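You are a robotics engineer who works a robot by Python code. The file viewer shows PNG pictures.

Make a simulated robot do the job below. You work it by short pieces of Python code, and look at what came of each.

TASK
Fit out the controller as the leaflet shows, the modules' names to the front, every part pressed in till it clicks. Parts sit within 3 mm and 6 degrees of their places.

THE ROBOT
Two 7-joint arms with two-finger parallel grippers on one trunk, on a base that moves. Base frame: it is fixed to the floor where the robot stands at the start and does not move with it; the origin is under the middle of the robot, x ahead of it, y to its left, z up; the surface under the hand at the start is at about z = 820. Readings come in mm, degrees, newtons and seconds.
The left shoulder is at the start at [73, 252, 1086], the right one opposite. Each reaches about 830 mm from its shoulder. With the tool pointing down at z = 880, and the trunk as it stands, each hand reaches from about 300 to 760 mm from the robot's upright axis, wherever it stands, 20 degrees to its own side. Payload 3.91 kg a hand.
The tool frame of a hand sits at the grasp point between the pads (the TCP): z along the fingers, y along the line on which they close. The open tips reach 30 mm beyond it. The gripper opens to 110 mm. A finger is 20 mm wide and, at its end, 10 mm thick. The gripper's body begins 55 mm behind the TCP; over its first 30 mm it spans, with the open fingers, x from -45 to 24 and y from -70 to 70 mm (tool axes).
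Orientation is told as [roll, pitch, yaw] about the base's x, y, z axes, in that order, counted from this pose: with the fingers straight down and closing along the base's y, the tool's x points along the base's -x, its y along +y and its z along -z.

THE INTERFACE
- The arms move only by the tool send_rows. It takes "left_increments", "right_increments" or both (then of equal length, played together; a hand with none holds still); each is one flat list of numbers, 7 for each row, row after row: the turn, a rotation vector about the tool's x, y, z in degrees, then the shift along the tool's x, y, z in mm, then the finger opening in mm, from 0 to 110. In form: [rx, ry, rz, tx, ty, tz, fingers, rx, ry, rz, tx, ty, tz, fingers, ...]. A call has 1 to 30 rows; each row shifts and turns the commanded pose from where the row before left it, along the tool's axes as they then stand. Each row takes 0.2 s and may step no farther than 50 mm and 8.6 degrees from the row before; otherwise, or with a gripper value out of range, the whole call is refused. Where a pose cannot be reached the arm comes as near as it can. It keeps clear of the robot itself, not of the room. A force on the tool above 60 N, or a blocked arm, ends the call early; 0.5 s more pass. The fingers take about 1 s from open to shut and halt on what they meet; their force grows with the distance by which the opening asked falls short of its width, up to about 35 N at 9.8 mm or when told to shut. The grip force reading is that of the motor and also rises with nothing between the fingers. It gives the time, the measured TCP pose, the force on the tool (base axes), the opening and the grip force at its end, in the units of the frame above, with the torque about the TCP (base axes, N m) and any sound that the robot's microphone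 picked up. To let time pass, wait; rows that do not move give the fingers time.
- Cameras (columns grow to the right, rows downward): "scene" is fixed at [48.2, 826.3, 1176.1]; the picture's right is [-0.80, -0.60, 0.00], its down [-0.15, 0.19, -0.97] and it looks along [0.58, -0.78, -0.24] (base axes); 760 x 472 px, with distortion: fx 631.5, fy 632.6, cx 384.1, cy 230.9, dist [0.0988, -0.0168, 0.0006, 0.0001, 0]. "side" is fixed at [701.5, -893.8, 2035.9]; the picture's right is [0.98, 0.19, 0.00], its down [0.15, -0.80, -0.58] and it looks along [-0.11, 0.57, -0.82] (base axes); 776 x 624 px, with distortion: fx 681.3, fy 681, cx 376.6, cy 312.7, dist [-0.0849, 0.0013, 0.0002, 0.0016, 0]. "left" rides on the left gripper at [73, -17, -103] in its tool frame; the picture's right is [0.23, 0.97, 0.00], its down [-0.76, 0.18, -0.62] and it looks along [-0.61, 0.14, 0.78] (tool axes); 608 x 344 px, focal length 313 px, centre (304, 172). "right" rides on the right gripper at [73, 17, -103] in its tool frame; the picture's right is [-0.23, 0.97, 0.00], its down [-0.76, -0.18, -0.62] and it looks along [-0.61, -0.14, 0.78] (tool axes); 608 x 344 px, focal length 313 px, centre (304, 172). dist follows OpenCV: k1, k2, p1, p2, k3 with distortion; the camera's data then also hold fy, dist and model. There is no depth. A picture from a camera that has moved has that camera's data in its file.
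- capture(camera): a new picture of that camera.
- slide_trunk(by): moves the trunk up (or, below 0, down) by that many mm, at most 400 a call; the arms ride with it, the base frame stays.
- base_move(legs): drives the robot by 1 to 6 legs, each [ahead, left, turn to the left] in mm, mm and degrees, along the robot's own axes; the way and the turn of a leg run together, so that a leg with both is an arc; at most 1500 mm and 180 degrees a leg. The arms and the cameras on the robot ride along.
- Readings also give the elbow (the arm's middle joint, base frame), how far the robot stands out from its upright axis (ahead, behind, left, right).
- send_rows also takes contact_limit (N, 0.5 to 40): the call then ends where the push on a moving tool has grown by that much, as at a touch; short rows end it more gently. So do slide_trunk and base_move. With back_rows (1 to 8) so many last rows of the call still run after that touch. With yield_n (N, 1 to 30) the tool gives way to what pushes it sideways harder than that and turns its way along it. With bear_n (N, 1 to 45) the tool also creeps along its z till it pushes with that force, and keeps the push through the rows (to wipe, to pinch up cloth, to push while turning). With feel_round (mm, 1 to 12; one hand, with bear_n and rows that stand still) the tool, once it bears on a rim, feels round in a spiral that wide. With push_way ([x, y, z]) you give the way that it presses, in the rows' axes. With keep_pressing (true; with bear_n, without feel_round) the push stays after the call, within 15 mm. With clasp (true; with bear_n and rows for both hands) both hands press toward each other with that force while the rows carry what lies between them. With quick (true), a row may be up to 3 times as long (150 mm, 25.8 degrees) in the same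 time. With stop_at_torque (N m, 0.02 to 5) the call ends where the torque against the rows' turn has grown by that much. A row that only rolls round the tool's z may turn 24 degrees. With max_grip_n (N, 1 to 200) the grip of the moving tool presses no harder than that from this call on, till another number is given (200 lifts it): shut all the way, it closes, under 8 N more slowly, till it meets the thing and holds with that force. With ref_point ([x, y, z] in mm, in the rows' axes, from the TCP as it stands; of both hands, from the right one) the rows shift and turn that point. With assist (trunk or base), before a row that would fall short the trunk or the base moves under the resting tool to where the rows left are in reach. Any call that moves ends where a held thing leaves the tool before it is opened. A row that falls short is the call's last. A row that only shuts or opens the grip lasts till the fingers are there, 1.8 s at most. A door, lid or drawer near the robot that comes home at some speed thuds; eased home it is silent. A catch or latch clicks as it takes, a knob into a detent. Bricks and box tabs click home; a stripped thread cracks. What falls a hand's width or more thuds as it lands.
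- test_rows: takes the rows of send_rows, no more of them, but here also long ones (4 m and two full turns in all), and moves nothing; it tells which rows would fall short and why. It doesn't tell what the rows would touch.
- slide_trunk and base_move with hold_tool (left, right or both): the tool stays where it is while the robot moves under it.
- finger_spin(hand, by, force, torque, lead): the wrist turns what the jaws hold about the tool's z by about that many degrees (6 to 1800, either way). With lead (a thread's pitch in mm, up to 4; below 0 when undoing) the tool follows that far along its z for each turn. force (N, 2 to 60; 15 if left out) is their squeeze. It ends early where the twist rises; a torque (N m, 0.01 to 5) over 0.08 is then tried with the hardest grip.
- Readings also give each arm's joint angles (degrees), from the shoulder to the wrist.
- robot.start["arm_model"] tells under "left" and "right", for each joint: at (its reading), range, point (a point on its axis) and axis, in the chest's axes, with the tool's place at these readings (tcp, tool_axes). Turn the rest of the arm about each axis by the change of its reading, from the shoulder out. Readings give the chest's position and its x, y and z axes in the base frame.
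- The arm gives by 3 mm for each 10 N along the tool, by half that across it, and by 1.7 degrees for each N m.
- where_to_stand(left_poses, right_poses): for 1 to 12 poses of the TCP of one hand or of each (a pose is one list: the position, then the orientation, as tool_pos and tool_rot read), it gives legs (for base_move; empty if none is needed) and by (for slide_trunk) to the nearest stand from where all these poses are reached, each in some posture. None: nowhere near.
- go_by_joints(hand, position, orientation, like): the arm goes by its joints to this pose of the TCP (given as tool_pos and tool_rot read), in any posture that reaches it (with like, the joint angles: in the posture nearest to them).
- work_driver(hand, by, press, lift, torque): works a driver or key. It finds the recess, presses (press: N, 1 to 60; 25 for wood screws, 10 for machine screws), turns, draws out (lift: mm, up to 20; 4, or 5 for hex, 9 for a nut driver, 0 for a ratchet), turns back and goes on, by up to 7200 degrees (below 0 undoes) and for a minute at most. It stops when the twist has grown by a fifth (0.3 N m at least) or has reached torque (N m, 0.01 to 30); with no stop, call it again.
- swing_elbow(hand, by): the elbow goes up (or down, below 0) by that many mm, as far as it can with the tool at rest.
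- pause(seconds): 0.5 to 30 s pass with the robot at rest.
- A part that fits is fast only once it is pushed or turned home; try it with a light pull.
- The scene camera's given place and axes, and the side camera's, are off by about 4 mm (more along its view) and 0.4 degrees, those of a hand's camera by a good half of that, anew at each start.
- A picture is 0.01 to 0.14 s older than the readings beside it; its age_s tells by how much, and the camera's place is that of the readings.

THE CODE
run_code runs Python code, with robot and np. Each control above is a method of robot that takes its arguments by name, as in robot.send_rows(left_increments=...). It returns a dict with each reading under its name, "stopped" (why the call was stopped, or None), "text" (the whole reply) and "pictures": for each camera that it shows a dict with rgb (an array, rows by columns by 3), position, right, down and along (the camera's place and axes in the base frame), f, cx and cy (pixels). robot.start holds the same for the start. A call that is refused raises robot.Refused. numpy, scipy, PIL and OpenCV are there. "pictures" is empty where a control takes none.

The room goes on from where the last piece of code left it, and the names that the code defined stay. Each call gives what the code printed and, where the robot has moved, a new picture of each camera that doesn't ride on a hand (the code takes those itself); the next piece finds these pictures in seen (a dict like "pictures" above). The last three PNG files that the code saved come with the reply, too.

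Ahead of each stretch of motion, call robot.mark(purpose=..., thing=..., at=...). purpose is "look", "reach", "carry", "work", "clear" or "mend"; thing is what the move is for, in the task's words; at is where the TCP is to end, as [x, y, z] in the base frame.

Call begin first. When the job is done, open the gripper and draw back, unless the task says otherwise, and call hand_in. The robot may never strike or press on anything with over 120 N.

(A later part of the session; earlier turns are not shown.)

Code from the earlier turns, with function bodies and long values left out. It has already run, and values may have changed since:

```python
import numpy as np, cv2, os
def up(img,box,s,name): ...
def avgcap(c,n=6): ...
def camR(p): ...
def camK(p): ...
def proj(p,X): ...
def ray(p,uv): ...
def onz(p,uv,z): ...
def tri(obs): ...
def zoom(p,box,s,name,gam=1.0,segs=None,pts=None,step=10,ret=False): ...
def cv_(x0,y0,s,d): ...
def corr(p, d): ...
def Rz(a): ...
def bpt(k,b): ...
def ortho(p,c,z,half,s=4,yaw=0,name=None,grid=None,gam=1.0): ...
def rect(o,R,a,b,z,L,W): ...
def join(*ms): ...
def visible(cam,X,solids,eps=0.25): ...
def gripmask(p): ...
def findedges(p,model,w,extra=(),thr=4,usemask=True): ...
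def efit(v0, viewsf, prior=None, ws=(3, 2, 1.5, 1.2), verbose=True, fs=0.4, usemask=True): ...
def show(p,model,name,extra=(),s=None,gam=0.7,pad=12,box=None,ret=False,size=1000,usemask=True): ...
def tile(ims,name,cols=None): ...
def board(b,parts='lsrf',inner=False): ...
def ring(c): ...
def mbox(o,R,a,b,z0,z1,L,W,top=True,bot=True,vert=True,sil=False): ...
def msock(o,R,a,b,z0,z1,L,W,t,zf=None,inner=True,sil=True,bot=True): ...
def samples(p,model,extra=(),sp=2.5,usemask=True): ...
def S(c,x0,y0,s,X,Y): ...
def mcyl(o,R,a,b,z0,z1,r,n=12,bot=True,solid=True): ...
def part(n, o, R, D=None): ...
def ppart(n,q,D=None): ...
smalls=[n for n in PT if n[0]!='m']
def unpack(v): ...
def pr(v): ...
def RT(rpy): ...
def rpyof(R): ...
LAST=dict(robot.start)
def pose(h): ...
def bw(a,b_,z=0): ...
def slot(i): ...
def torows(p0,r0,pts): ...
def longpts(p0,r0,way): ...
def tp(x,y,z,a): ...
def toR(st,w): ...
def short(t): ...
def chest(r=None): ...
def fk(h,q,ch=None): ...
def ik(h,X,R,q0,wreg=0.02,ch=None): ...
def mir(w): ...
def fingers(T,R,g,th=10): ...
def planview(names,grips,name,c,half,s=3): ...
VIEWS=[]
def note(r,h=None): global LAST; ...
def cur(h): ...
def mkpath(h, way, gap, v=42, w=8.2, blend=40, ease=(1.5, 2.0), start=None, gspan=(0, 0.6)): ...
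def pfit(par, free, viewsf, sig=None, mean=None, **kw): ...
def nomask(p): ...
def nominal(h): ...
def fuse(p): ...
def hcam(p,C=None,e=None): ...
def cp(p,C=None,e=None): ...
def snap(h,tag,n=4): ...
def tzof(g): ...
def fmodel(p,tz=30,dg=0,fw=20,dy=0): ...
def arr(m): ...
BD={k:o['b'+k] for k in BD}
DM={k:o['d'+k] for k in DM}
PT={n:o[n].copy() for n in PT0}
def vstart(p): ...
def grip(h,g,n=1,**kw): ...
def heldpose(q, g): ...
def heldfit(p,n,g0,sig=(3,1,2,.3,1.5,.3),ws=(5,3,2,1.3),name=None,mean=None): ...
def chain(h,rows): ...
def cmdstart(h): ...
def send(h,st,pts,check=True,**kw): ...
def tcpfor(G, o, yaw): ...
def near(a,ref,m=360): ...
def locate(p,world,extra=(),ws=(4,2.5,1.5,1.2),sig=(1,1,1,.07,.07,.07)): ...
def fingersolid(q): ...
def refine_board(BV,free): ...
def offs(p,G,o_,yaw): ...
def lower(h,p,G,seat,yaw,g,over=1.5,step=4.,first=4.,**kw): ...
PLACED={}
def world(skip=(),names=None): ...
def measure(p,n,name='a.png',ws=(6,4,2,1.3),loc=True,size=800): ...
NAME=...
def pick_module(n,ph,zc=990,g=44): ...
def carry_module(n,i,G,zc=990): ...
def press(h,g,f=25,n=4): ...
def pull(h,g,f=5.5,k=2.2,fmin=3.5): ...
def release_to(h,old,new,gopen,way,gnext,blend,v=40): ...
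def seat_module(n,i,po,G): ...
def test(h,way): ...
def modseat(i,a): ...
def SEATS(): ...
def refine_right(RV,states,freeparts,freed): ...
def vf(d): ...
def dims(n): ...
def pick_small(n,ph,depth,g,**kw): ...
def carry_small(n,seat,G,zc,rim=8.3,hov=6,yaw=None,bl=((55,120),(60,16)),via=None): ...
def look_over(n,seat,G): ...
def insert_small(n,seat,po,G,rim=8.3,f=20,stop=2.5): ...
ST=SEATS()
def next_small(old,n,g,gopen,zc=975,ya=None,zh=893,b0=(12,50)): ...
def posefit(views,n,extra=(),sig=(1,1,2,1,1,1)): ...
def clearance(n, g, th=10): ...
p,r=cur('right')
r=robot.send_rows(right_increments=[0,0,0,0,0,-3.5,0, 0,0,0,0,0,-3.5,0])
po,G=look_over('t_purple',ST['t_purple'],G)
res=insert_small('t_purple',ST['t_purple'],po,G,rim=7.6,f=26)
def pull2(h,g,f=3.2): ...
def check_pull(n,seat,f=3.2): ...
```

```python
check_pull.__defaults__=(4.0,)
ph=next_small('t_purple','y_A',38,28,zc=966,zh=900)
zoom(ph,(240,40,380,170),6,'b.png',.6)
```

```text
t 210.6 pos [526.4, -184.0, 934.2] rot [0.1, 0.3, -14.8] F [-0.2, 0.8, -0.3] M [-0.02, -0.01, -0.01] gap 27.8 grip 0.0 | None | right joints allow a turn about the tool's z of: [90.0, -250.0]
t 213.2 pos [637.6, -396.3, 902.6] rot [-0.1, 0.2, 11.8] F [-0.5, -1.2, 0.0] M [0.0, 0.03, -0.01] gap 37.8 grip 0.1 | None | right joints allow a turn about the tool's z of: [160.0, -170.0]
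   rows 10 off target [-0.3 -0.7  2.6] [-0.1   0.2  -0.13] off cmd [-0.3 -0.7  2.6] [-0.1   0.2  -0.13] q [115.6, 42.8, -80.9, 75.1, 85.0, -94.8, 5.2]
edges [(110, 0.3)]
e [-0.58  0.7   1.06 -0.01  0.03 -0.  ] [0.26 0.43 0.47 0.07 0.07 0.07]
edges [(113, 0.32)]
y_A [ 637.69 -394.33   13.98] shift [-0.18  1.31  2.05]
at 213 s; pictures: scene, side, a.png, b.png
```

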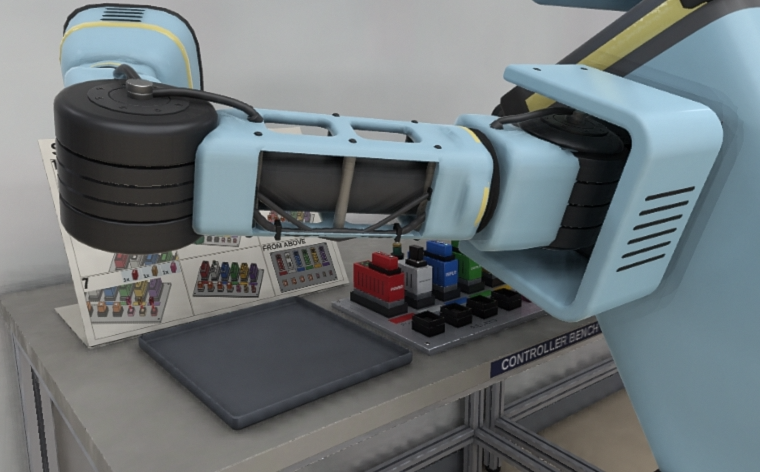

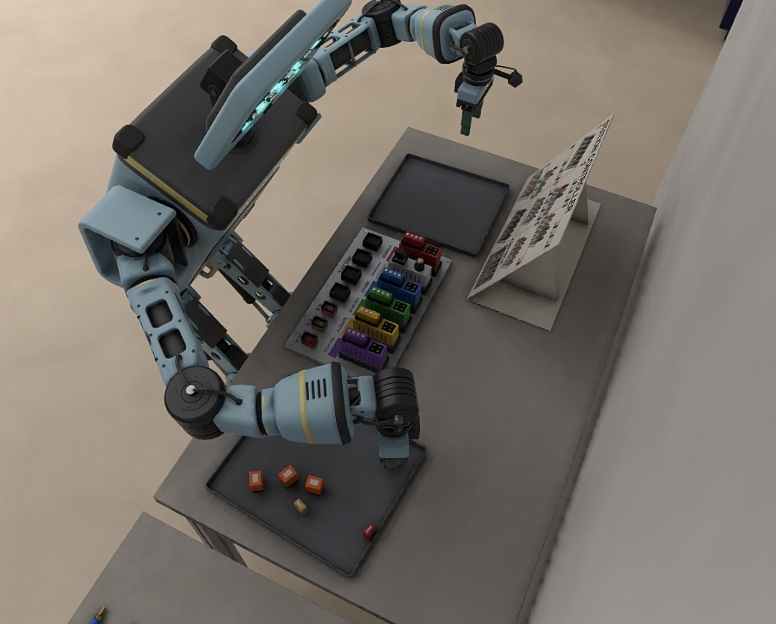

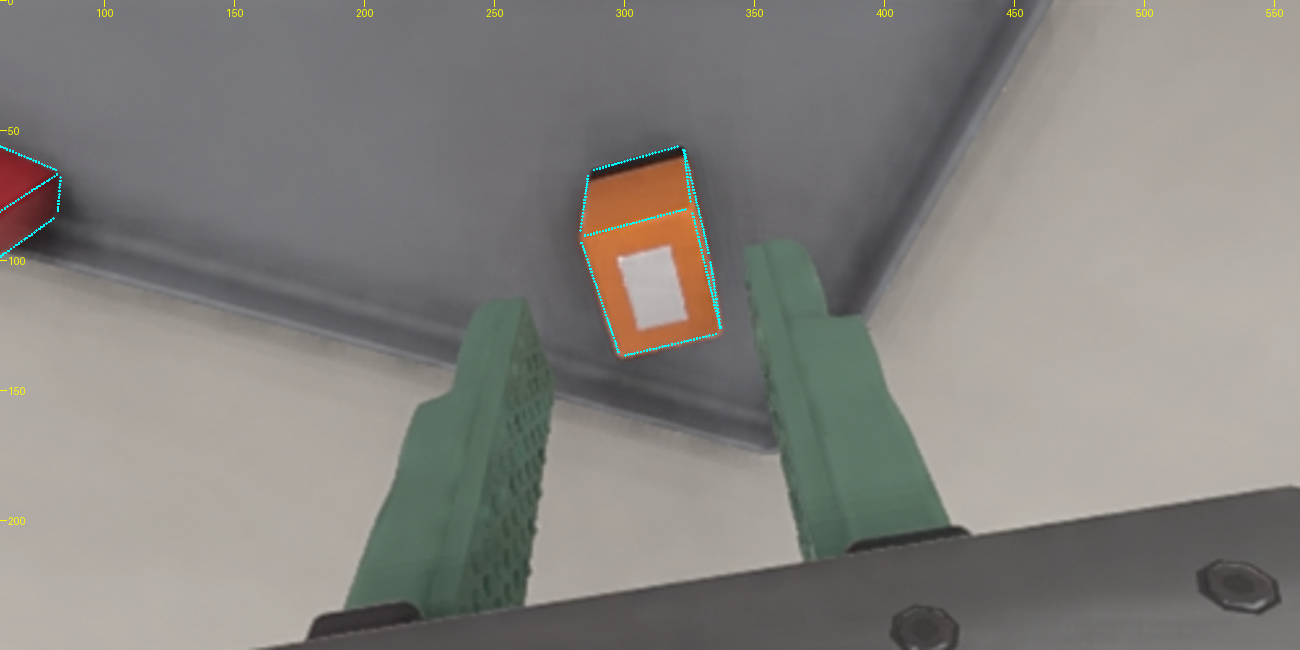

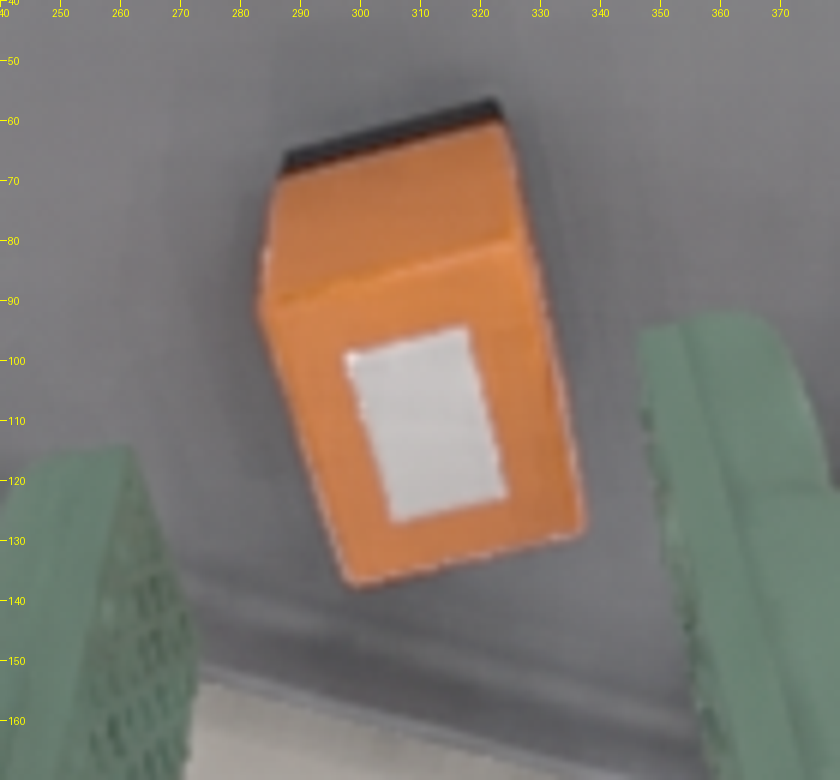

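```python
G=pick_small('y_A',ph,20,38)
po,G=carry_small('y_A',ST['r0'],G,975,rim=7.7,hov=7,bl=((60,110),(70,55)))
```

```text
t 214.5 pos [638.4, -394.5, 867.4] rot [0.2, -0.2, 14.0] F [1.6, -0.5, -0.5] M [0.02, 0.0, -0.01] gap 37.8 grip 0.0 | None | right joints allow a turn about the tool's z of: [170.0, -170.0]
   rows 5 off target [ 0.7 -0.2 -0.9] [ 0.2  -0.2   0.02] off cmd [-0.5 -0.9  1.8] [ 0.15  0.05 -0.11] q [112.1, 42.6, -81.1, 75.2, 83.3, -91.2, 3.2]
t 215.3 pos [638.3, -394.7, 867.5] rot [0.2, -0.2, 14.0] F [0.2, 0.0, 0.1] M [-0.01, -0.02, -0.04] gap 20.8 grip 35.0 | None | right joints allow a turn about the tool's z of: [170.0, -170.0]
edges [(113, 0.23)]
held [ -1.2   -0.11 -42.52  -0.52  -0.11  -0.41] [0.15 0.12 0.29 0.22 0.28 0.3 ]
   grip depth 22.5
t 219.5 pos [500.6, 119.9, 893.6] rot [-0.4, -0.2, -14.6] F [0.1, -0.4, 0.7] M [0.0, -0.04, -0.02] gap 20.8 grip 34.9 | None | right joints allow a turn about the tool's z of: [70.0, -270.0]
   rows 19 off target [-0.4  0.8 -5.2] [-0.4  -0.2  -0.11] off cmd [-0.4  0.8 -5.2] [-0.4  -0.2  -0.11] q [119.2, -11.0, -89.1, 93.4, 88.4, -91.8, 104.1]
edges [(105, 0.24)]
held [ -1.84   0.1  -41.87  -0.57   0.27  -0.79] [0.15 0.09 0.28 0.2  0.3  0.29]
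edges [(798, 0.2)]
e [ 0.51 -0.2  -1.17 -0.1  -0.11 -0.04] [0.08 0.06 0.13 0.03 0.04 0.02]
part - seat (board axes) [-0.04  0.    9.13] angles [-1.06 -0.14 -0.56]
at 220 s; pictures: scene, side, b.png, a.png
```

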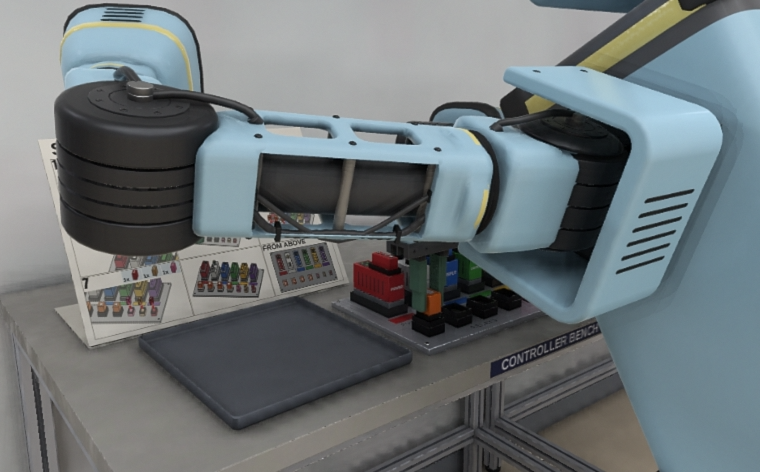

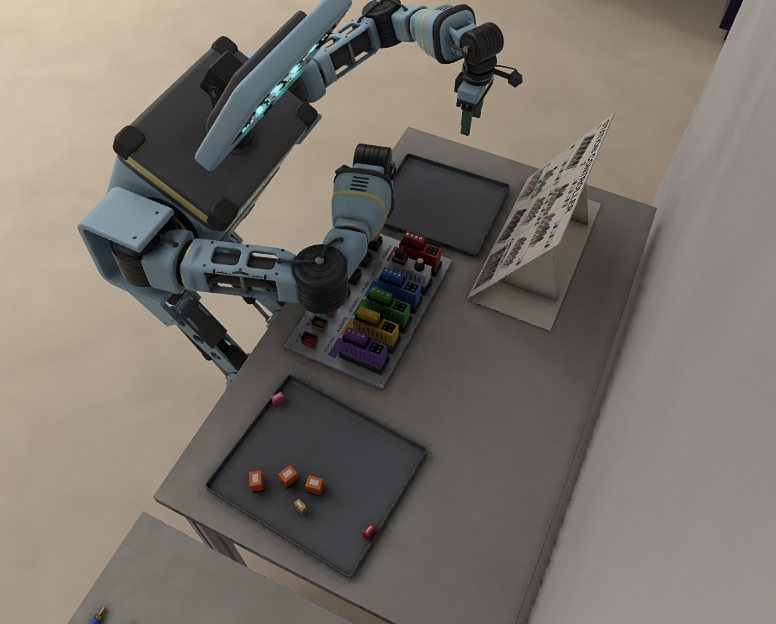

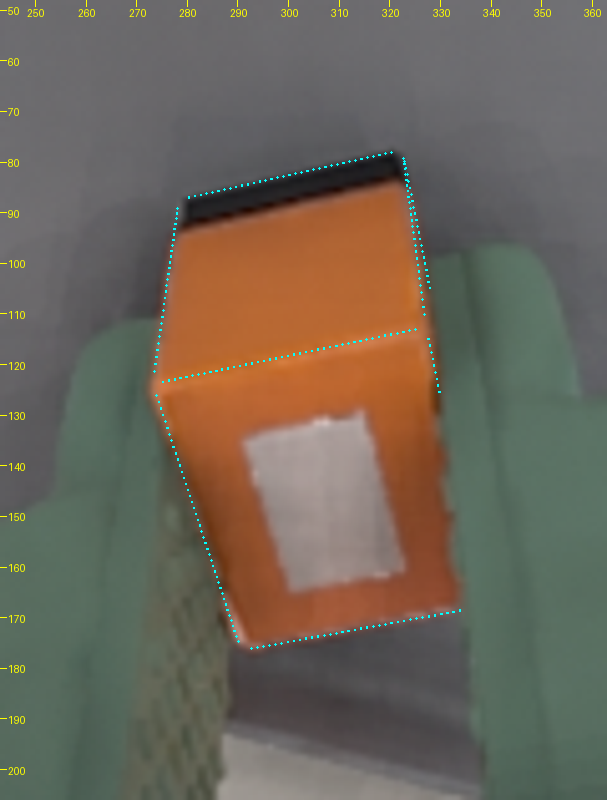

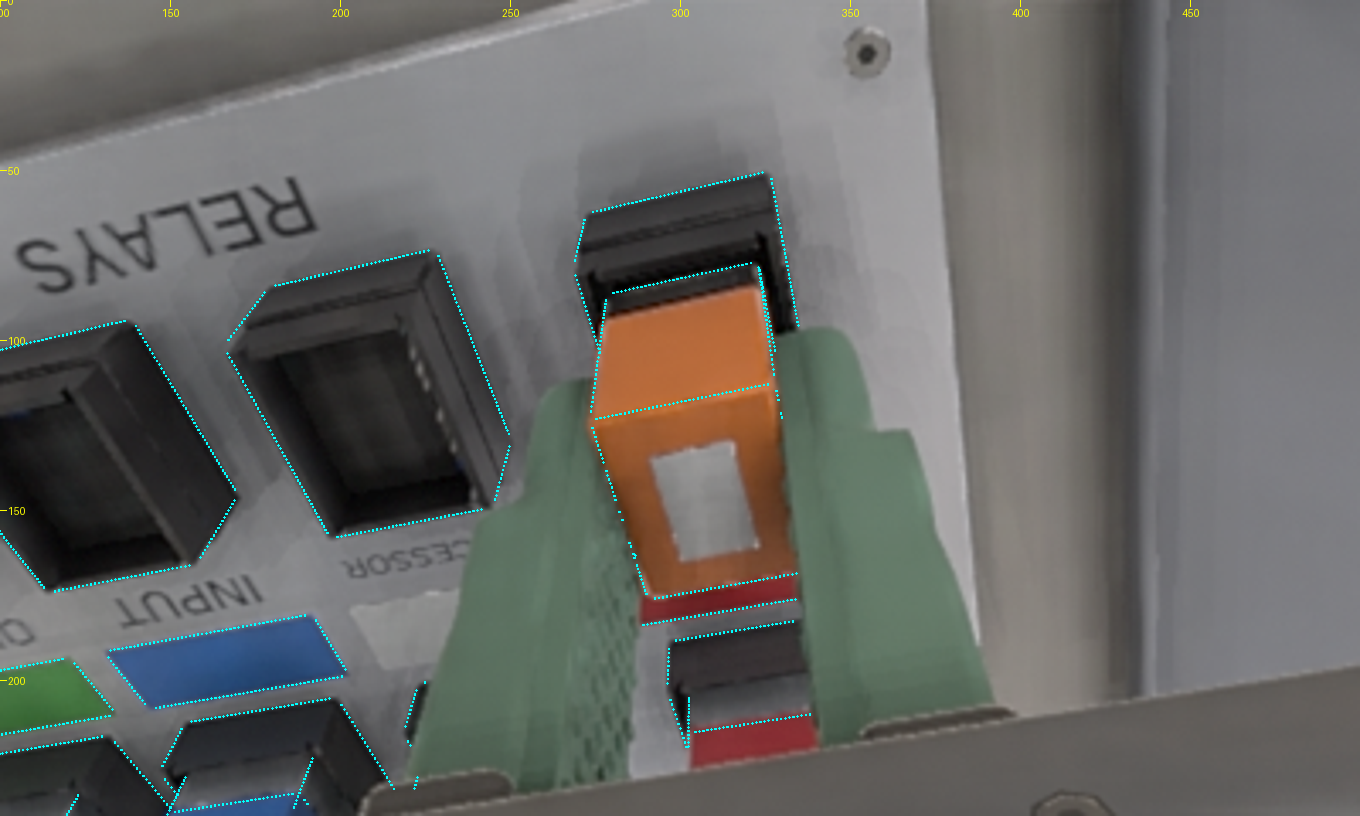

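```python
pg=[p for p in VIEWS if p['tag']=='y_A_grip'][-1]
print(pg['T'],pg['Tm'],po['T'],po['Tm'])
def vf(d):
    D=dict(DM,yL=d['s'][0],yW=d['s'][1],yH=d['s'][2])
    return [(cp(p),part('y_A',*heldpose(cp(p),d['g']),D),()) for p in (pg,po)]
o=pfit({'g':np.array([-.5,0,-44,0,0,0.]),'s':np.array([28,22,35.])},['g','s'],vf,sig={'g':[2,.5,.4,.2,.3,.2],'s':[.5,.5,1]},ws=(3,2,1.3)); print(o,pfit.sd)
DM.update(yL=o['s'][0],yW=o['s'][1],yH=o['s'][2]); G=o['g']; offs(po,G,ST['r0'],BD['yaw'])
zoom(snap('scene','x'),(400,270,480,345),11,'b.png',.6)
```

```text
[ 638.3 -394.7  867.5] [ 638.   -394.6   867.03] [500.6 119.9 893.6] [500.8  119.36 893.78]
edges [(113, 0.22), (104, 0.4)]
{'g': array([ -0.53,  -0.  , -43.98,  -0.14,  -0.01,  -0.14]), 's': array([27.93, 22.08, 35.4 ])} {'g': array([0.22, 0.09, 0.39, 0.14, 0.25, 0.17]), 's': array([0.22, 0.11, 0.35])}
part - seat (board axes) [ 1.28 -0.11  7.03] angles [-0.64 -0.4   0.09]
at 220 s; pictures: b.png
```

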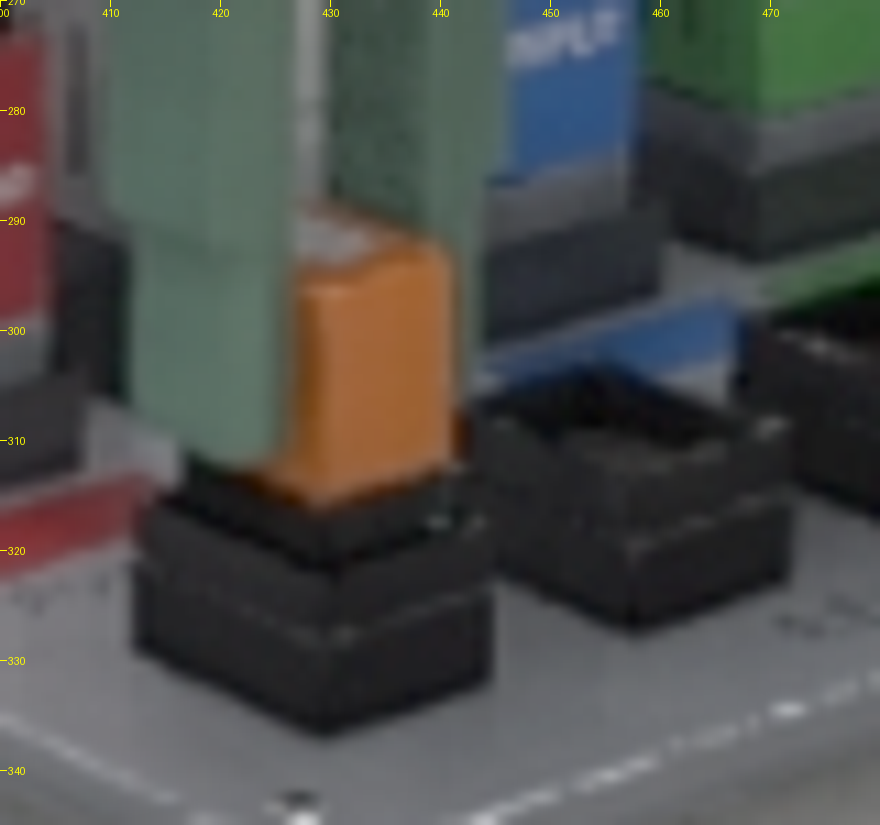

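```python
def insert_small(n,seat,po,G,rim=8.3,f=26,stop=2.5):
    G=G.copy(); G[5]=0
    T,_=tcpfor(G,seat,BD['yaw'])
    robot.mark(purpose='work',thing=NAME[n]+' into its socket',at=[float(x) for x in T])
    above=cp(po)['T'][2]-T[2]-rim
    r,T,ya=lower('right',po,G,seat,BD['yaw'],0,over=-stop,first=max(.3,above-2.5),step=3.,contact_limit=8)
    if r['stopped'] is not None and r['right_tool_pos'][2]-T[2]>rim-2.5:
        print('STOPPED HIGH'); return False,None,G
    r=press('right',0,f)
    p=snap('right',n+'_in'); G2=heldfit(p,n,G,sig=(.5,.3,.3,.3,.4,.3),ws=(3,2,1.3)); hp=part(n,*heldpose(cp(p),G2)); locate(p,world(skip=[n]),hp[1]); d,e=offs(p,G2,seat,BD['yaw'])
    show(cp(p),join(world(skip=[n]),part(n,*heldpose(cp(p),G2))),'c.png',box=[200,20,400,200],s=4)
    return 'heard' in r['text'],d,G2
res=insert_small('y_A',ST['r0'],po,G,rim=7.7); print(res)
assert res[0]; check_pull('y_A',ST['r0'])
```

```text
t 220.4 pos [501.7, 118.4, 891.8] rot [0.0, 0.1, -14.7] F [1.2, -1.1, 3.6] M [-0.06, -0.1, 0.03] gap 20.8 grip 35.2 | None | right joints allow a turn about the tool's z of: [70.0, -270.0]
   rows 3 off target [ 1.4 -0.8  3.7] [0.  0.1 0.2] off cmd [ 1.8 -0.7 -2.5] [-0.5  -0.3   0.02] q [118.8, -10.7, -89.0, 93.5, 88.2, -91.4, 104.0]
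   above seat 6.2 seat TCP [500.29 119.15 885.59]
t 221.3 pos [500.6, 117.7, 886.5] rot [0.4, -0.2, -14.9] F [2.8, -2.5, 22.3] M [-0.12, -0.14, -0.02] gap 20.8 grip 35.7 | None | right joints allow a turn about the tool's z of: [70.0, -270.0] / heard: snap
   mean [3.47, -2.32, 12.56]
edges [(112, 0.47)]
held [ -0.85   0.05 -43.83  -0.29   0.2   -0.16] [0.21 0.11 0.23 0.2  0.29 0.26]
edges [(697, 0.18)]
e [ 0.95  0.27 -1.83 -0.2  -0.11  0.02] [0.07 0.06 0.12 0.03 0.04 0.02]
part - seat (board axes) [ 1.02 -0.13 -0.66] angles [-0.11 -0.21 -0.09]
(True, array([ 1.02, -0.13, -0.66]), array([ -0.85,   0.05, -43.83,  -0.29,   0.2 ,  -0.16]))
t 222.6 pos [500.7, 117.9, 886.6] rot [-0.1, -0.2, -14.8] F [2.1, -2.9, 1.3] M [-0.12, -0.18, 0.01] gap 20.8 grip 35.1 | None | right joints allow a turn about the tool's z of: [70.0, -270.0]
   pull: d 9.9 mean force [2.35, -3.61, 0.53] rise 0.1
t 223.7 pos [500.6, 117.8, 886.6] rot [0.0, -0.3, -14.8] F [3.9, -0.8, -4.9] M [-0.08, -0.24, 0.02] gap 20.8 grip 34.9 | None | right joints allow a turn about the tool's z of: [70.0, -270.0]
   pull: d 1.9 mean force [4.58, -1.5, -3.71] rise 0.1
at 224 s; pictures: scene, side, c.png
```

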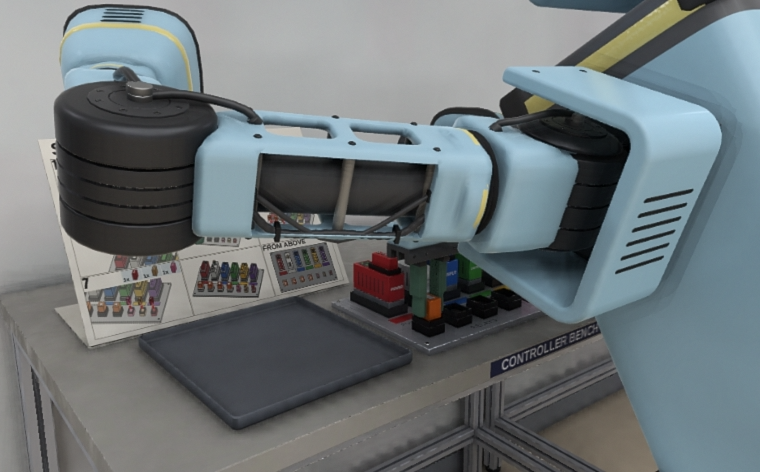

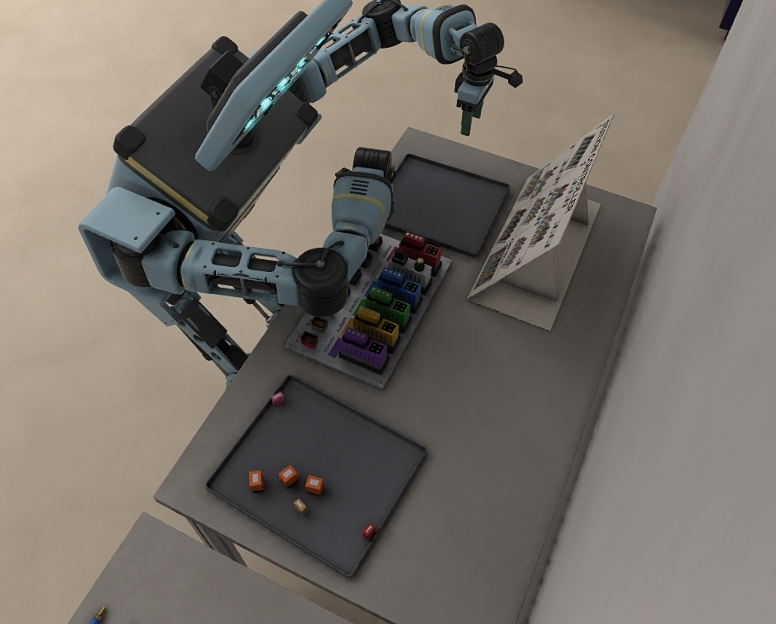

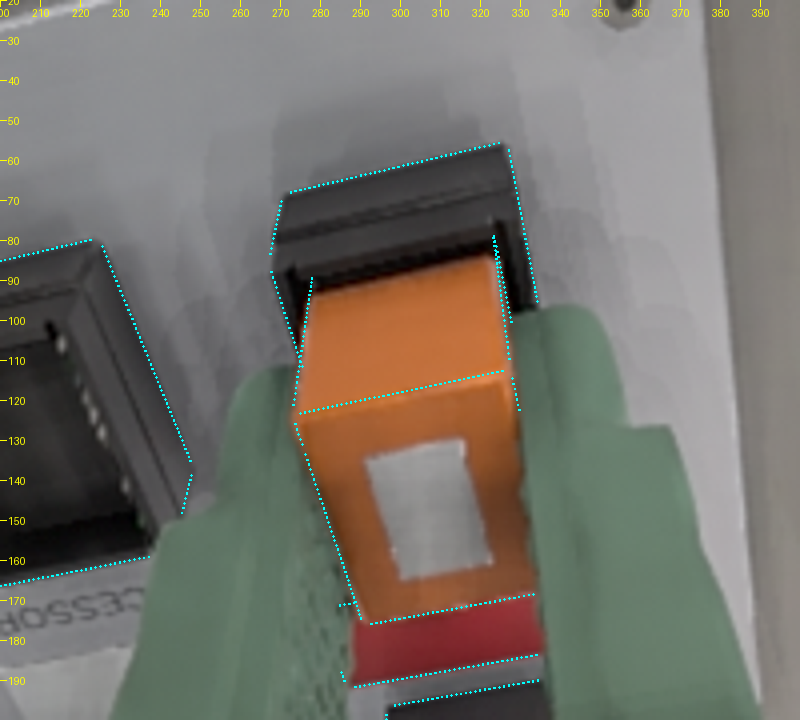

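```python
for k in ('r0','r1','r2','r3','u_pink','u_tan','u_red'): ST[k]=ST[k]+Rz(BD['yaw'])@[.6,0,-.5]
PT['y_A']=PLACED['y_A']=np.r_[ST['r0'][:2],BD['yaw'],ST['r0'][2]]
ph=next_small('y_A','y_B',36,34,zc=968,zh=900,b0=(38,70))
```

```text
t 224.7 pos [500.5, 117.9, 886.6] rot [0.0, -0.3, -14.8] F [-0.1, -0.5, 0.7] M [-0.02, -0.03, -0.03] gap 34.1 grip 0.0 | None | right joints allow a turn about the tool's z of: [70.0, -270.0]
t 228.9 pos [511.7, -475.9, 896.6] rot [0.3, 0.5, -4.0] F [-0.2, -0.3, -0.1] M [0.0, 0.01, 0.01] gap 35.7 grip 0.0 | None | right joints allow a turn about the tool's z of: [150.0, -190.0]
   rows 19 off target [ 1.2  0.7 -3.4] [ 0.3   0.5  -0.02] off cmd [ 1.2  0.7 -3.4] [ 0.3   0.5  -0.02] q [107.7, 67.0, -73.9, 96.0, 86.0, -95.1, 17.4]
edges [(128, 0.22)]
e [-0.76 -0.32 -0.29 -0.02  0.01  0.06] [0.09 0.09 0.29 0.07 0.07 0.06]
edges [(130, 0.36)]
y_B [ 510.55 -476.48   -4.58] shift [ 0.02  0.09 -0.6 ]
at 229 s; pictures: scene, side, a.png
```

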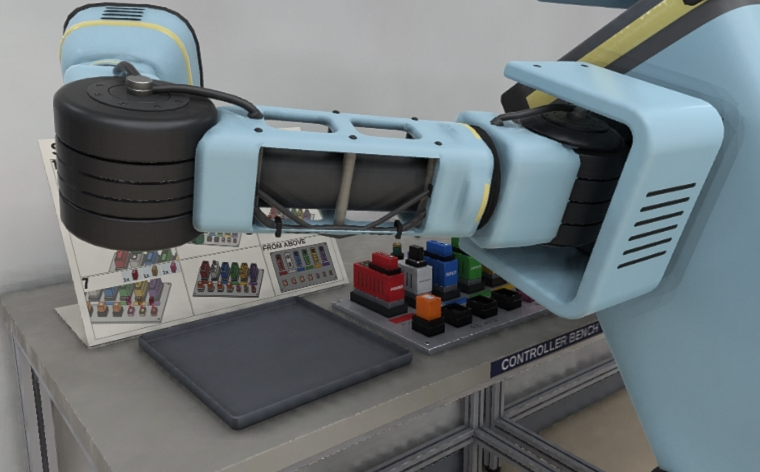

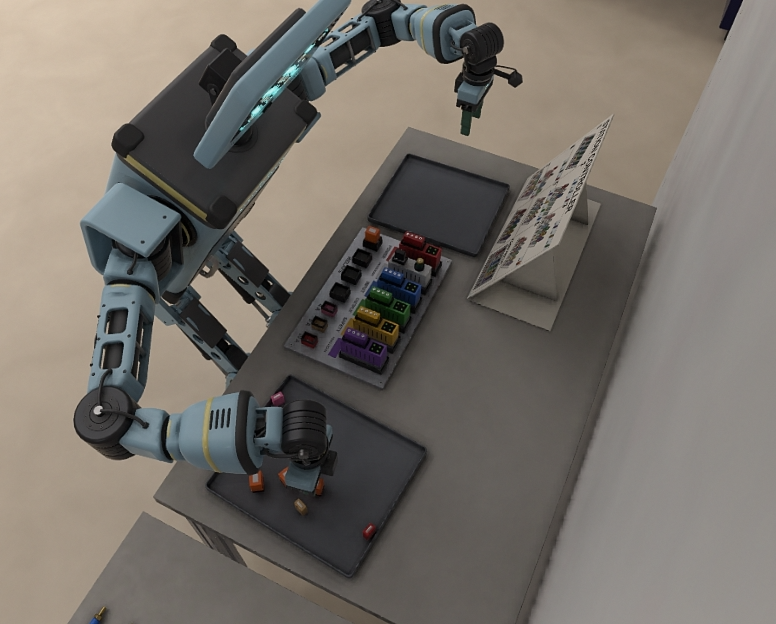

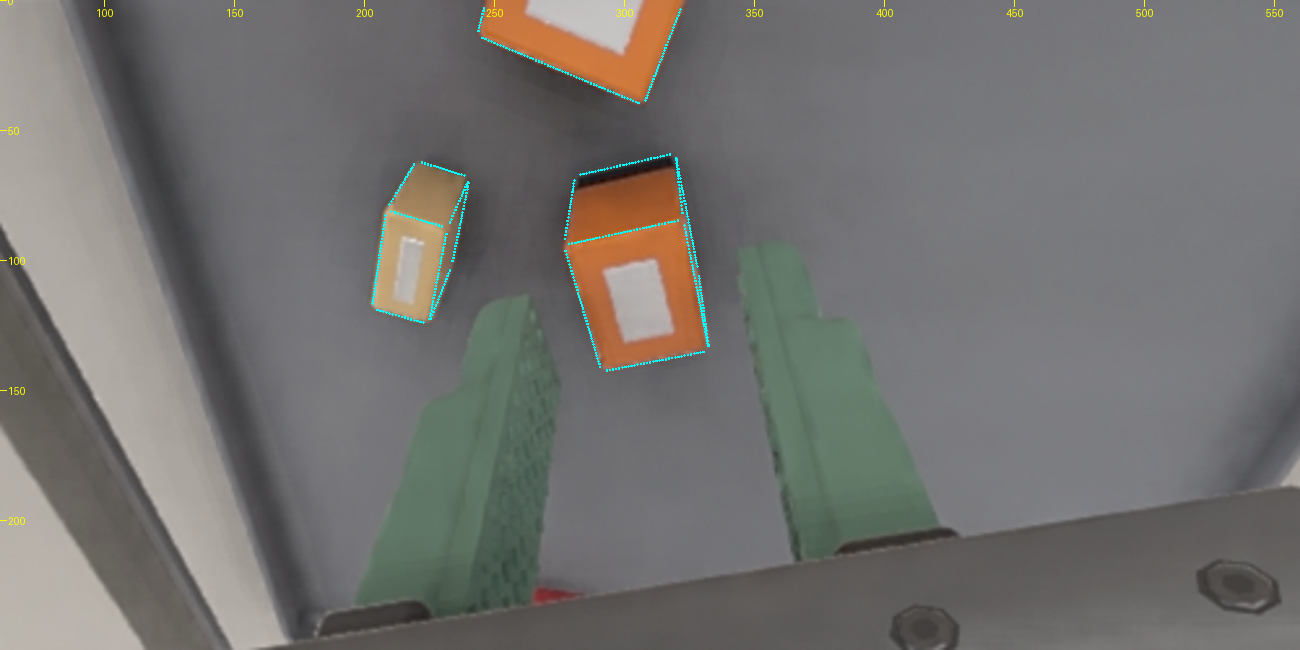

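```python
def pick_small(n,ph,depth,g,**kw):
    x,y,a=PT[n][:3]; s0=vstart(ph); ya=near(a,s0[1][2],180); L,W,H=dims(n); z=DM['zt']+H-depth+30
    robot.mark(purpose='reach',thing=NAME[n],at=[float(x),float(y),float(z)])
    st,pts=mkpath('right',[(x,y,s0[0][2]-7,ya),(x,y,z,ya)],g,v=11,blend=3,start=s0,ease=(1,2.5))
    r=send('right',st,pts); assert r['stopped'] is None
    r=grip('right',0,**kw); assert abs(r['right_finger_gap']-W)<2.5
    p=snap('right',n+'_grip'); q=cp(p)
    G=heldfit(p,n,[*(Rz(-ya)@(np.r_[x,y,DM['zt']]-q['T']))*[1,0,1],0,0,0],sig=(2,.5,.5,.3,.5,.3),name='b.png')
    print('   grip depth',round(H+G[2]+30,1)); return G
G=pick_small('y_B',ph,20,36)
po,G=carry_small('y_B',ST['r1'],G,975,rim=8.2,hov=9,bl=((55,110),(80,50)))
```

```text
t 230.2 pos [509.3, -475.2, 869.3] rot [-0.1, 0.0, -4.6] F [-0.3, 0.6, -0.1] M [0.02, -0.01, 0.01] gap 35.7 grip 0.0 | None | right joints allow a turn about the tool's z of: [150.0, -190.0]
   rows 5 off target [-1.3  1.3  0.6] [-0.1   0.   -0.02] off cmd [-1.3  2.  -3.1] [ 0.17  0.48 -0.02] q [104.7, 67.2, -74.7, 96.4, 84.0, -91.5, 18.1]
t 230.7 pos [509.3, -475.2, 869.3] rot [-0.1, 0.0, -4.6] F [-0.4, -0.3, 0.4] M [0.01, -0.02, -0.05] gap 20.8 grip 35.2 | None | right joints allow a turn about the tool's z of: [150.0, -190.0]
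edges [(107, 0.25)]
held [  1.78   0.04 -46.94  -0.15  -0.61  -0.2 ] [0.15 0.13 0.28 0.22 0.2  0.24]
   grip depth 18.5
t 235.0 pos [487.0, 67.2, 907.7] rot [0.3, 0.2, -15.0] F [-0.3, -0.2, 0.6] M [0.0, -0.02, 0.01] gap 20.8 grip 34.7 | None | right joints allow a turn about the tool's z of: [70.0, -270.0]
   rows 19 off target [ 2.2 -0.2  2.5] [ 0.3   0.2  -0.29] off cmd [ 2.2 -0.2  2.5] [ 0.3   0.2  -0.29] q [117.7, -1.5, -87.2, 104.7, 88.4, -93.2, 106.1]
edges [(105, 0.24)]
held [  1.35   0.13 -47.1   -0.46  -0.09  -0.21] [0.15 0.11 0.33 0.22 0.3  0.27]
edges [(1101, 0.26)]
e [ 0.53 -0.14 -1.06 -0.03 -0.08  0.04] [0.07 0.05 0.08 0.02 0.04 0.02]
part - seat (board axes) [ 0.77  0.78 18.16] angles [-0.2  -0.02 -0.22]
at 235 s; pictures: scene, side, b.png, a.png
```

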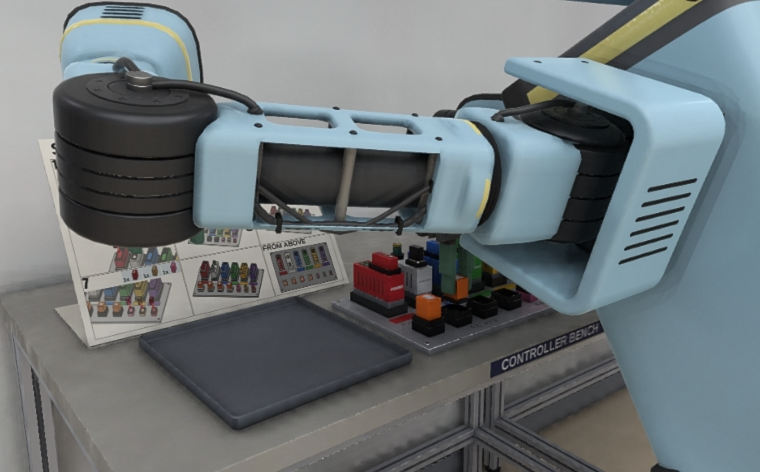

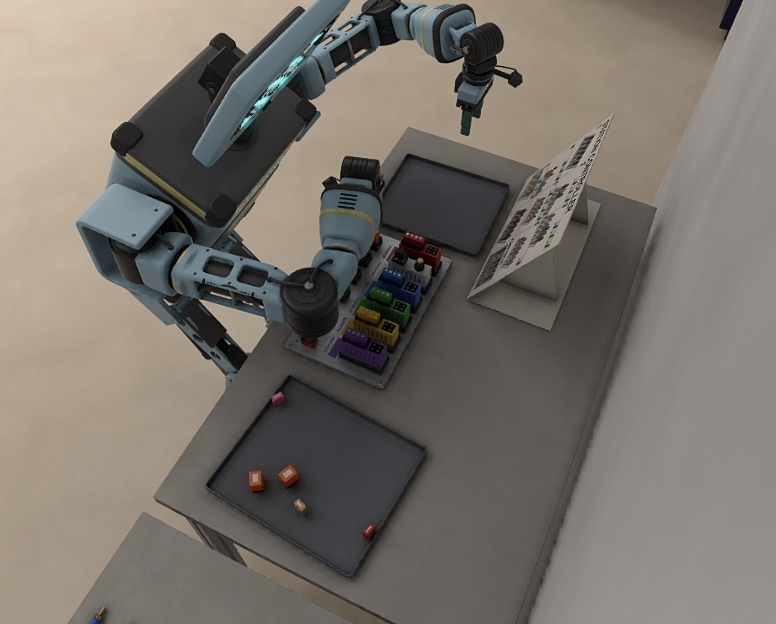

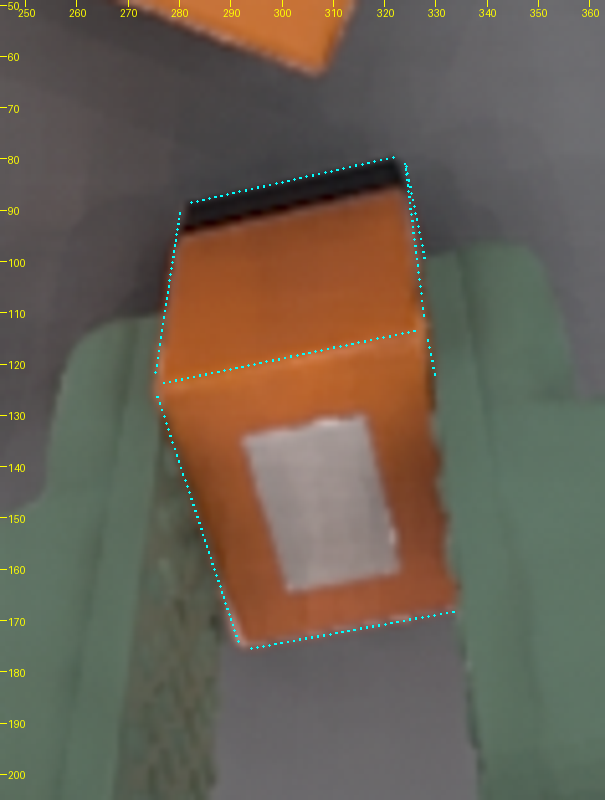

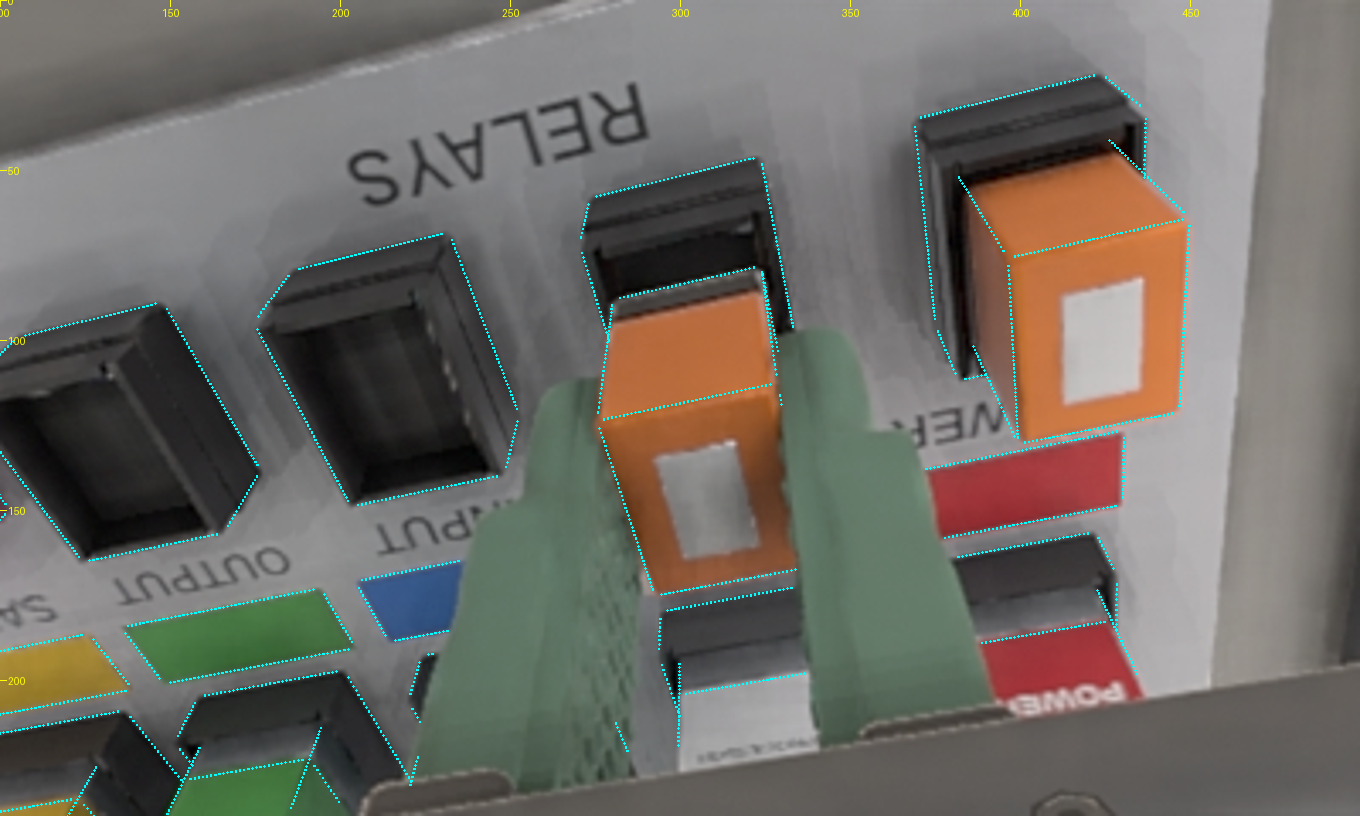

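```python
res=insert_small('y_B',ST['r1'],po,G,rim=8.2); print(res)
assert res[0]; check_pull('y_B',ST['r1'])
ph=next_small('y_B','y_C',38,34,zc=960,zh=900,b0=(32,70))
```

```text
t 236.7 pos [485.3, 67.3, 894.7] rot [0.3, 0.2, -15.0] F [0.5, -0.7, 0.3] M [0.02, -0.05, 0.01] gap 20.8 grip 34.8 | stopped in row 4 (right hand): the force on the tool changed by as much as was asked; the commanded pose now lies on the row's line, as far along as the tool got | right joints allow a turn about the tool's z of: [70.0, -270.0] / stopped in row 4 (right hand): the force on the tool changed by as much as was asked; the commanded pose now lies on the row's line, as far along as the tool got
   rows 4 off target [0.2 0.1 4. ] [ 0.3  0.2 -0.1] off cmd [1.5 0.3 5.1] [ 0.56  0.27 -0.31] q [116.4, -1.3, -88.3, 104.9, 86.9, -92.4, 106.2]
   above seat 6.5 seat TCP [485.14  67.18 888.2 ]
STOPPED HIGH
(False, None, array([  1.35,   0.13, -47.1 ,  -0.46,  -0.09,   0.  ]))
Traceback (most recent call last):
  File "code83", line 3, in <module>
    assert res[0]; check_pull('y_B',ST['r1'])
           ~~~^^^
AssertionError
at 237 s; pictures: scene, side
```

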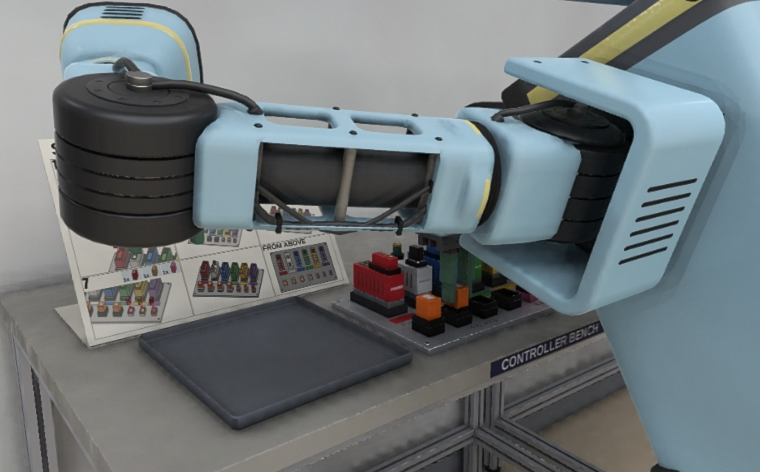

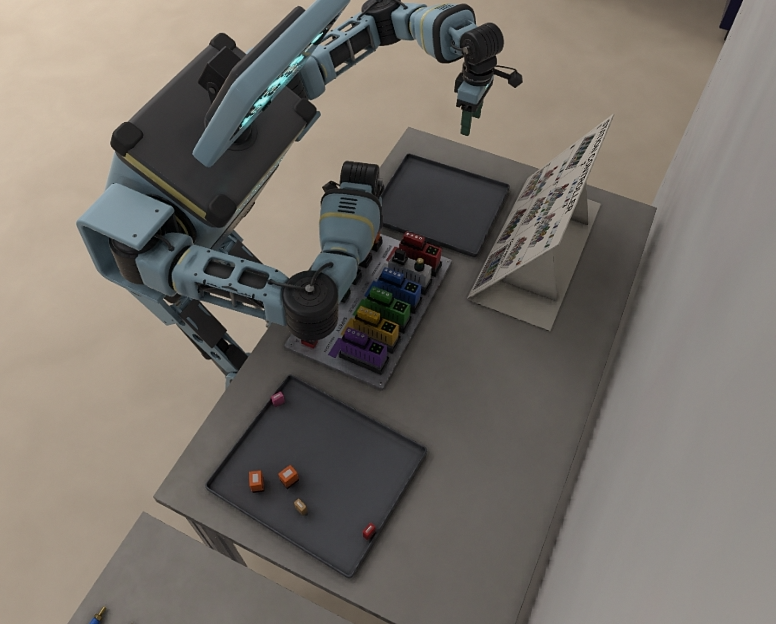

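```python
pp,G3=look_over('y_B',ST['r1'],G)
```

```text
edges [(99, 0.24)]
held [  1.42   0.06 -47.27  -0.57  -0.13  -0.35] [0.24 0.11 0.3  0.22 0.37 0.27]
edges [(1019, 0.27)]
e [ 0.17 -0.31 -1.18 -0.08 -0.12  0.04] [0.06 0.04 0.07 0.02 0.04 0.02]
part - seat (board axes) [0.2  0.08 5.16] angles [-0.32 -0.11 -0.36]
at 237 s; pictures: a.png
```

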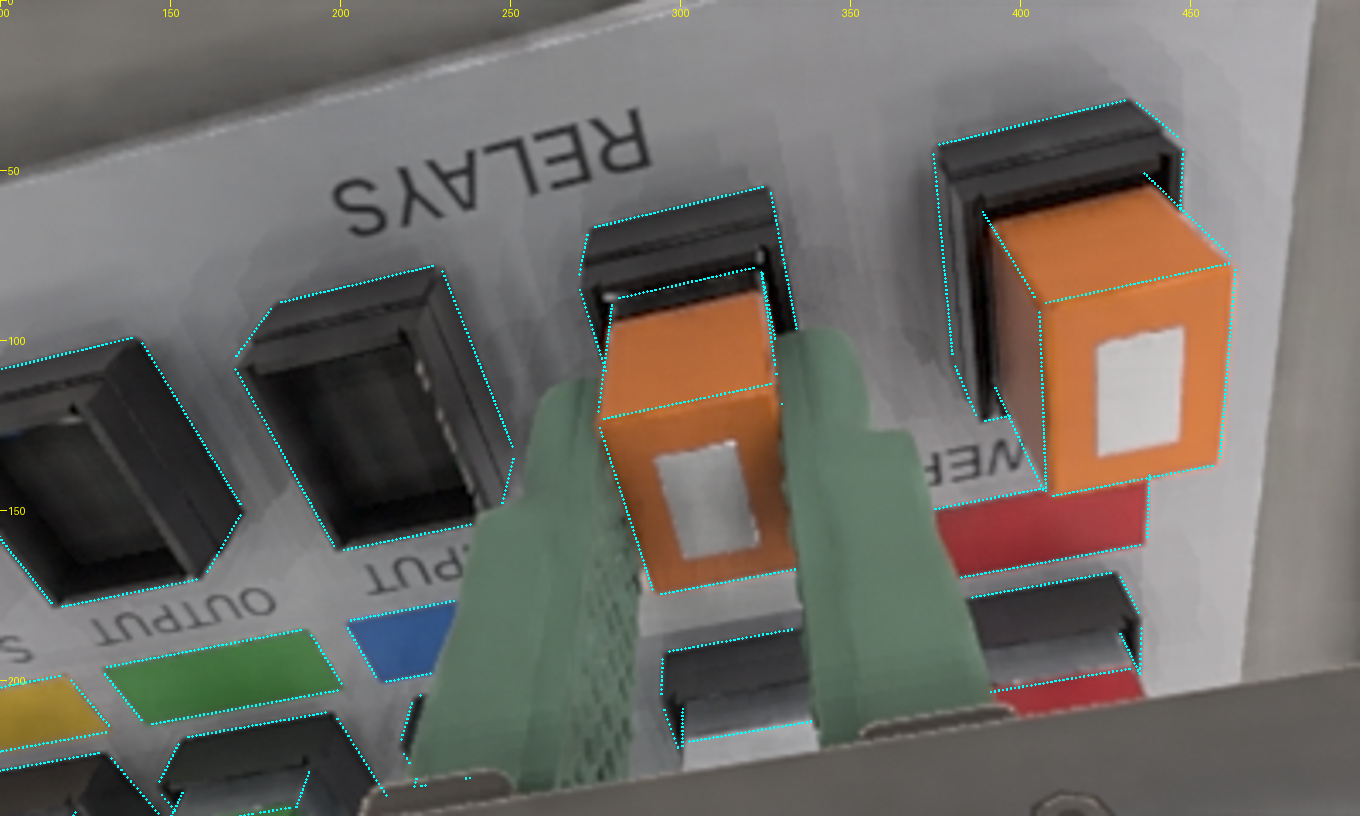

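```python
def press_small(n,seat,G,f=26):
    r=press('right',0,f)
    p=snap('right',n+'_in'); G2=heldfit(p,n,G,sig=(.5,.3,.3,.3,.4,.3),ws=(3,2,1.3)); hp=part(n,*heldpose(cp(p),G2)); locate(p,world(skip=[n]),hp[1]); d,e=offs(p,G2,seat,BD['yaw'])
    show(cp(p),join(world(skip=[n]),part(n,*heldpose(cp(p),G2))),'c.png',box=[200,20,400,200],s=4)
    return 'heard' in r['text'],d,G2
def insert_small(n,seat,po,G,rim=8.3,f=26,stop=4.):
    G=G.copy(); G[5]=0
    T,_=tcpfor(G,seat,BD['yaw'])
    robot.mark(purpose='work',thing=NAME[n]+' into its socket',at=[float(x) for x in T])
    above=cp(po)['T'][2]-T[2]-rim
    r,T,ya=lower('right',po,G,seat,BD['yaw'],0,over=-stop,first=max(.3,above-2.5),step=3.,contact_limit=8)
    if r['stopped'] is not None and r['right_tool_pos'][2]-T[2]>rim-.5:
        print('STOPPED HIGH'); return False,None,G
    return press_small(n,seat,G,f)
res=press_small('y_B',ST['r1'],G); print(res)
assert res[0]; check_pull('y_B',ST['r1'])
ph=next_small('y_B','y_C',38,34,zc=960,zh=900,b0=(32,70))
```

```text
t 237.8 pos [485.3, 66.8, 889.2] rot [0.3, -0.1, -14.9] F [0.6, -1.0, 23.5] M [-0.09, -0.02, -0.02] gap 20.8 grip 34.9 | None | right joints allow a turn about the tool's z of: [70.0, -270.0] / heard: snap
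   mean [1.41, -0.04, 13.61]
edges [(98, 0.16)]
held [  1.19   0.11 -47.09  -0.51   0.06  -0.22] [0.16 0.11 0.22 0.21 0.26 0.23]
edges [(943, 0.24)]
e [ 0.03  1.02 -0.81 -0.05 -0.12 -0.05] [0.06 0.04 0.07 0.02 0.04 0.02]
part - seat (board axes) [-0.01  0.14 -0.01] angles [-0.27 -0.18 -0.24]
(True, array([-0.01,  0.14, -0.01]), array([  1.19,   0.11, -47.09,  -0.51,   0.06,  -0.22]))
t 239.1 pos [485.5, 66.8, 889.3] rot [0.2, 0.0, -14.9] F [1.9, 1.9, 0.2] M [0.0, -0.12, 0.01] gap 20.8 grip 35.0 | None | right joints allow a turn about the tool's z of: [70.0, -270.0]
   pull: d 10.4 mean force [1.48, 2.12, 0.12] rise 0.1
t 240.2 pos [485.5, 66.8, 889.4] rot [0.0, 0.0, -14.9] F [1.0, 2.3, -5.1] M [0.07, -0.12, 0.0] gap 20.8 grip 35.2 | None | right joints allow a turn about the tool's z of: [70.0, -270.0]
   pull: d 1.7 mean force [1.62, 2.29, -5.44] rise 0.2
t 241.2 pos [485.6, 66.8, 889.4] rot [0.0, 0.0, -14.9] F [0.1, 0.0, -0.4] M [0.01, -0.03, -0.01] gap 33.9 grip 0.0 | None | right joints allow a turn about the tool's z of: [70.0, -270.0]
t 245.2 pos [461.8, -468.4, 903.7] rot [0.2, 0.4, 51.1] F [0.7, -0.1, 0.1] M [-0.02, 0.02, -0.01] gap 37.0 grip 0.2 | None | right joints allow a turn about the tool's z of: [200.0, -130.0]
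   rows 18 off target [2.4 0.9 3.7] [0.2  0.4  0.16] off cmd [2.4 0.9 3.7] [0.2  0.4  0.16] q [108.4, 75.4, -74.9, 107.1, 88.0, -94.4, -34.8]
edges [(251, 0.27)]
e [-0.16 -1.18 -0.19  0.03  0.06  0.11] [0.06 0.08 0.09 0.05 0.04 0.02]
edges [(125, 0.25)]
y_C [ 459.38 -469.23   49.94] shift [-0.    0.11 -1.01]
at 245 s; pictures: scene, side, c.png, a.png
```

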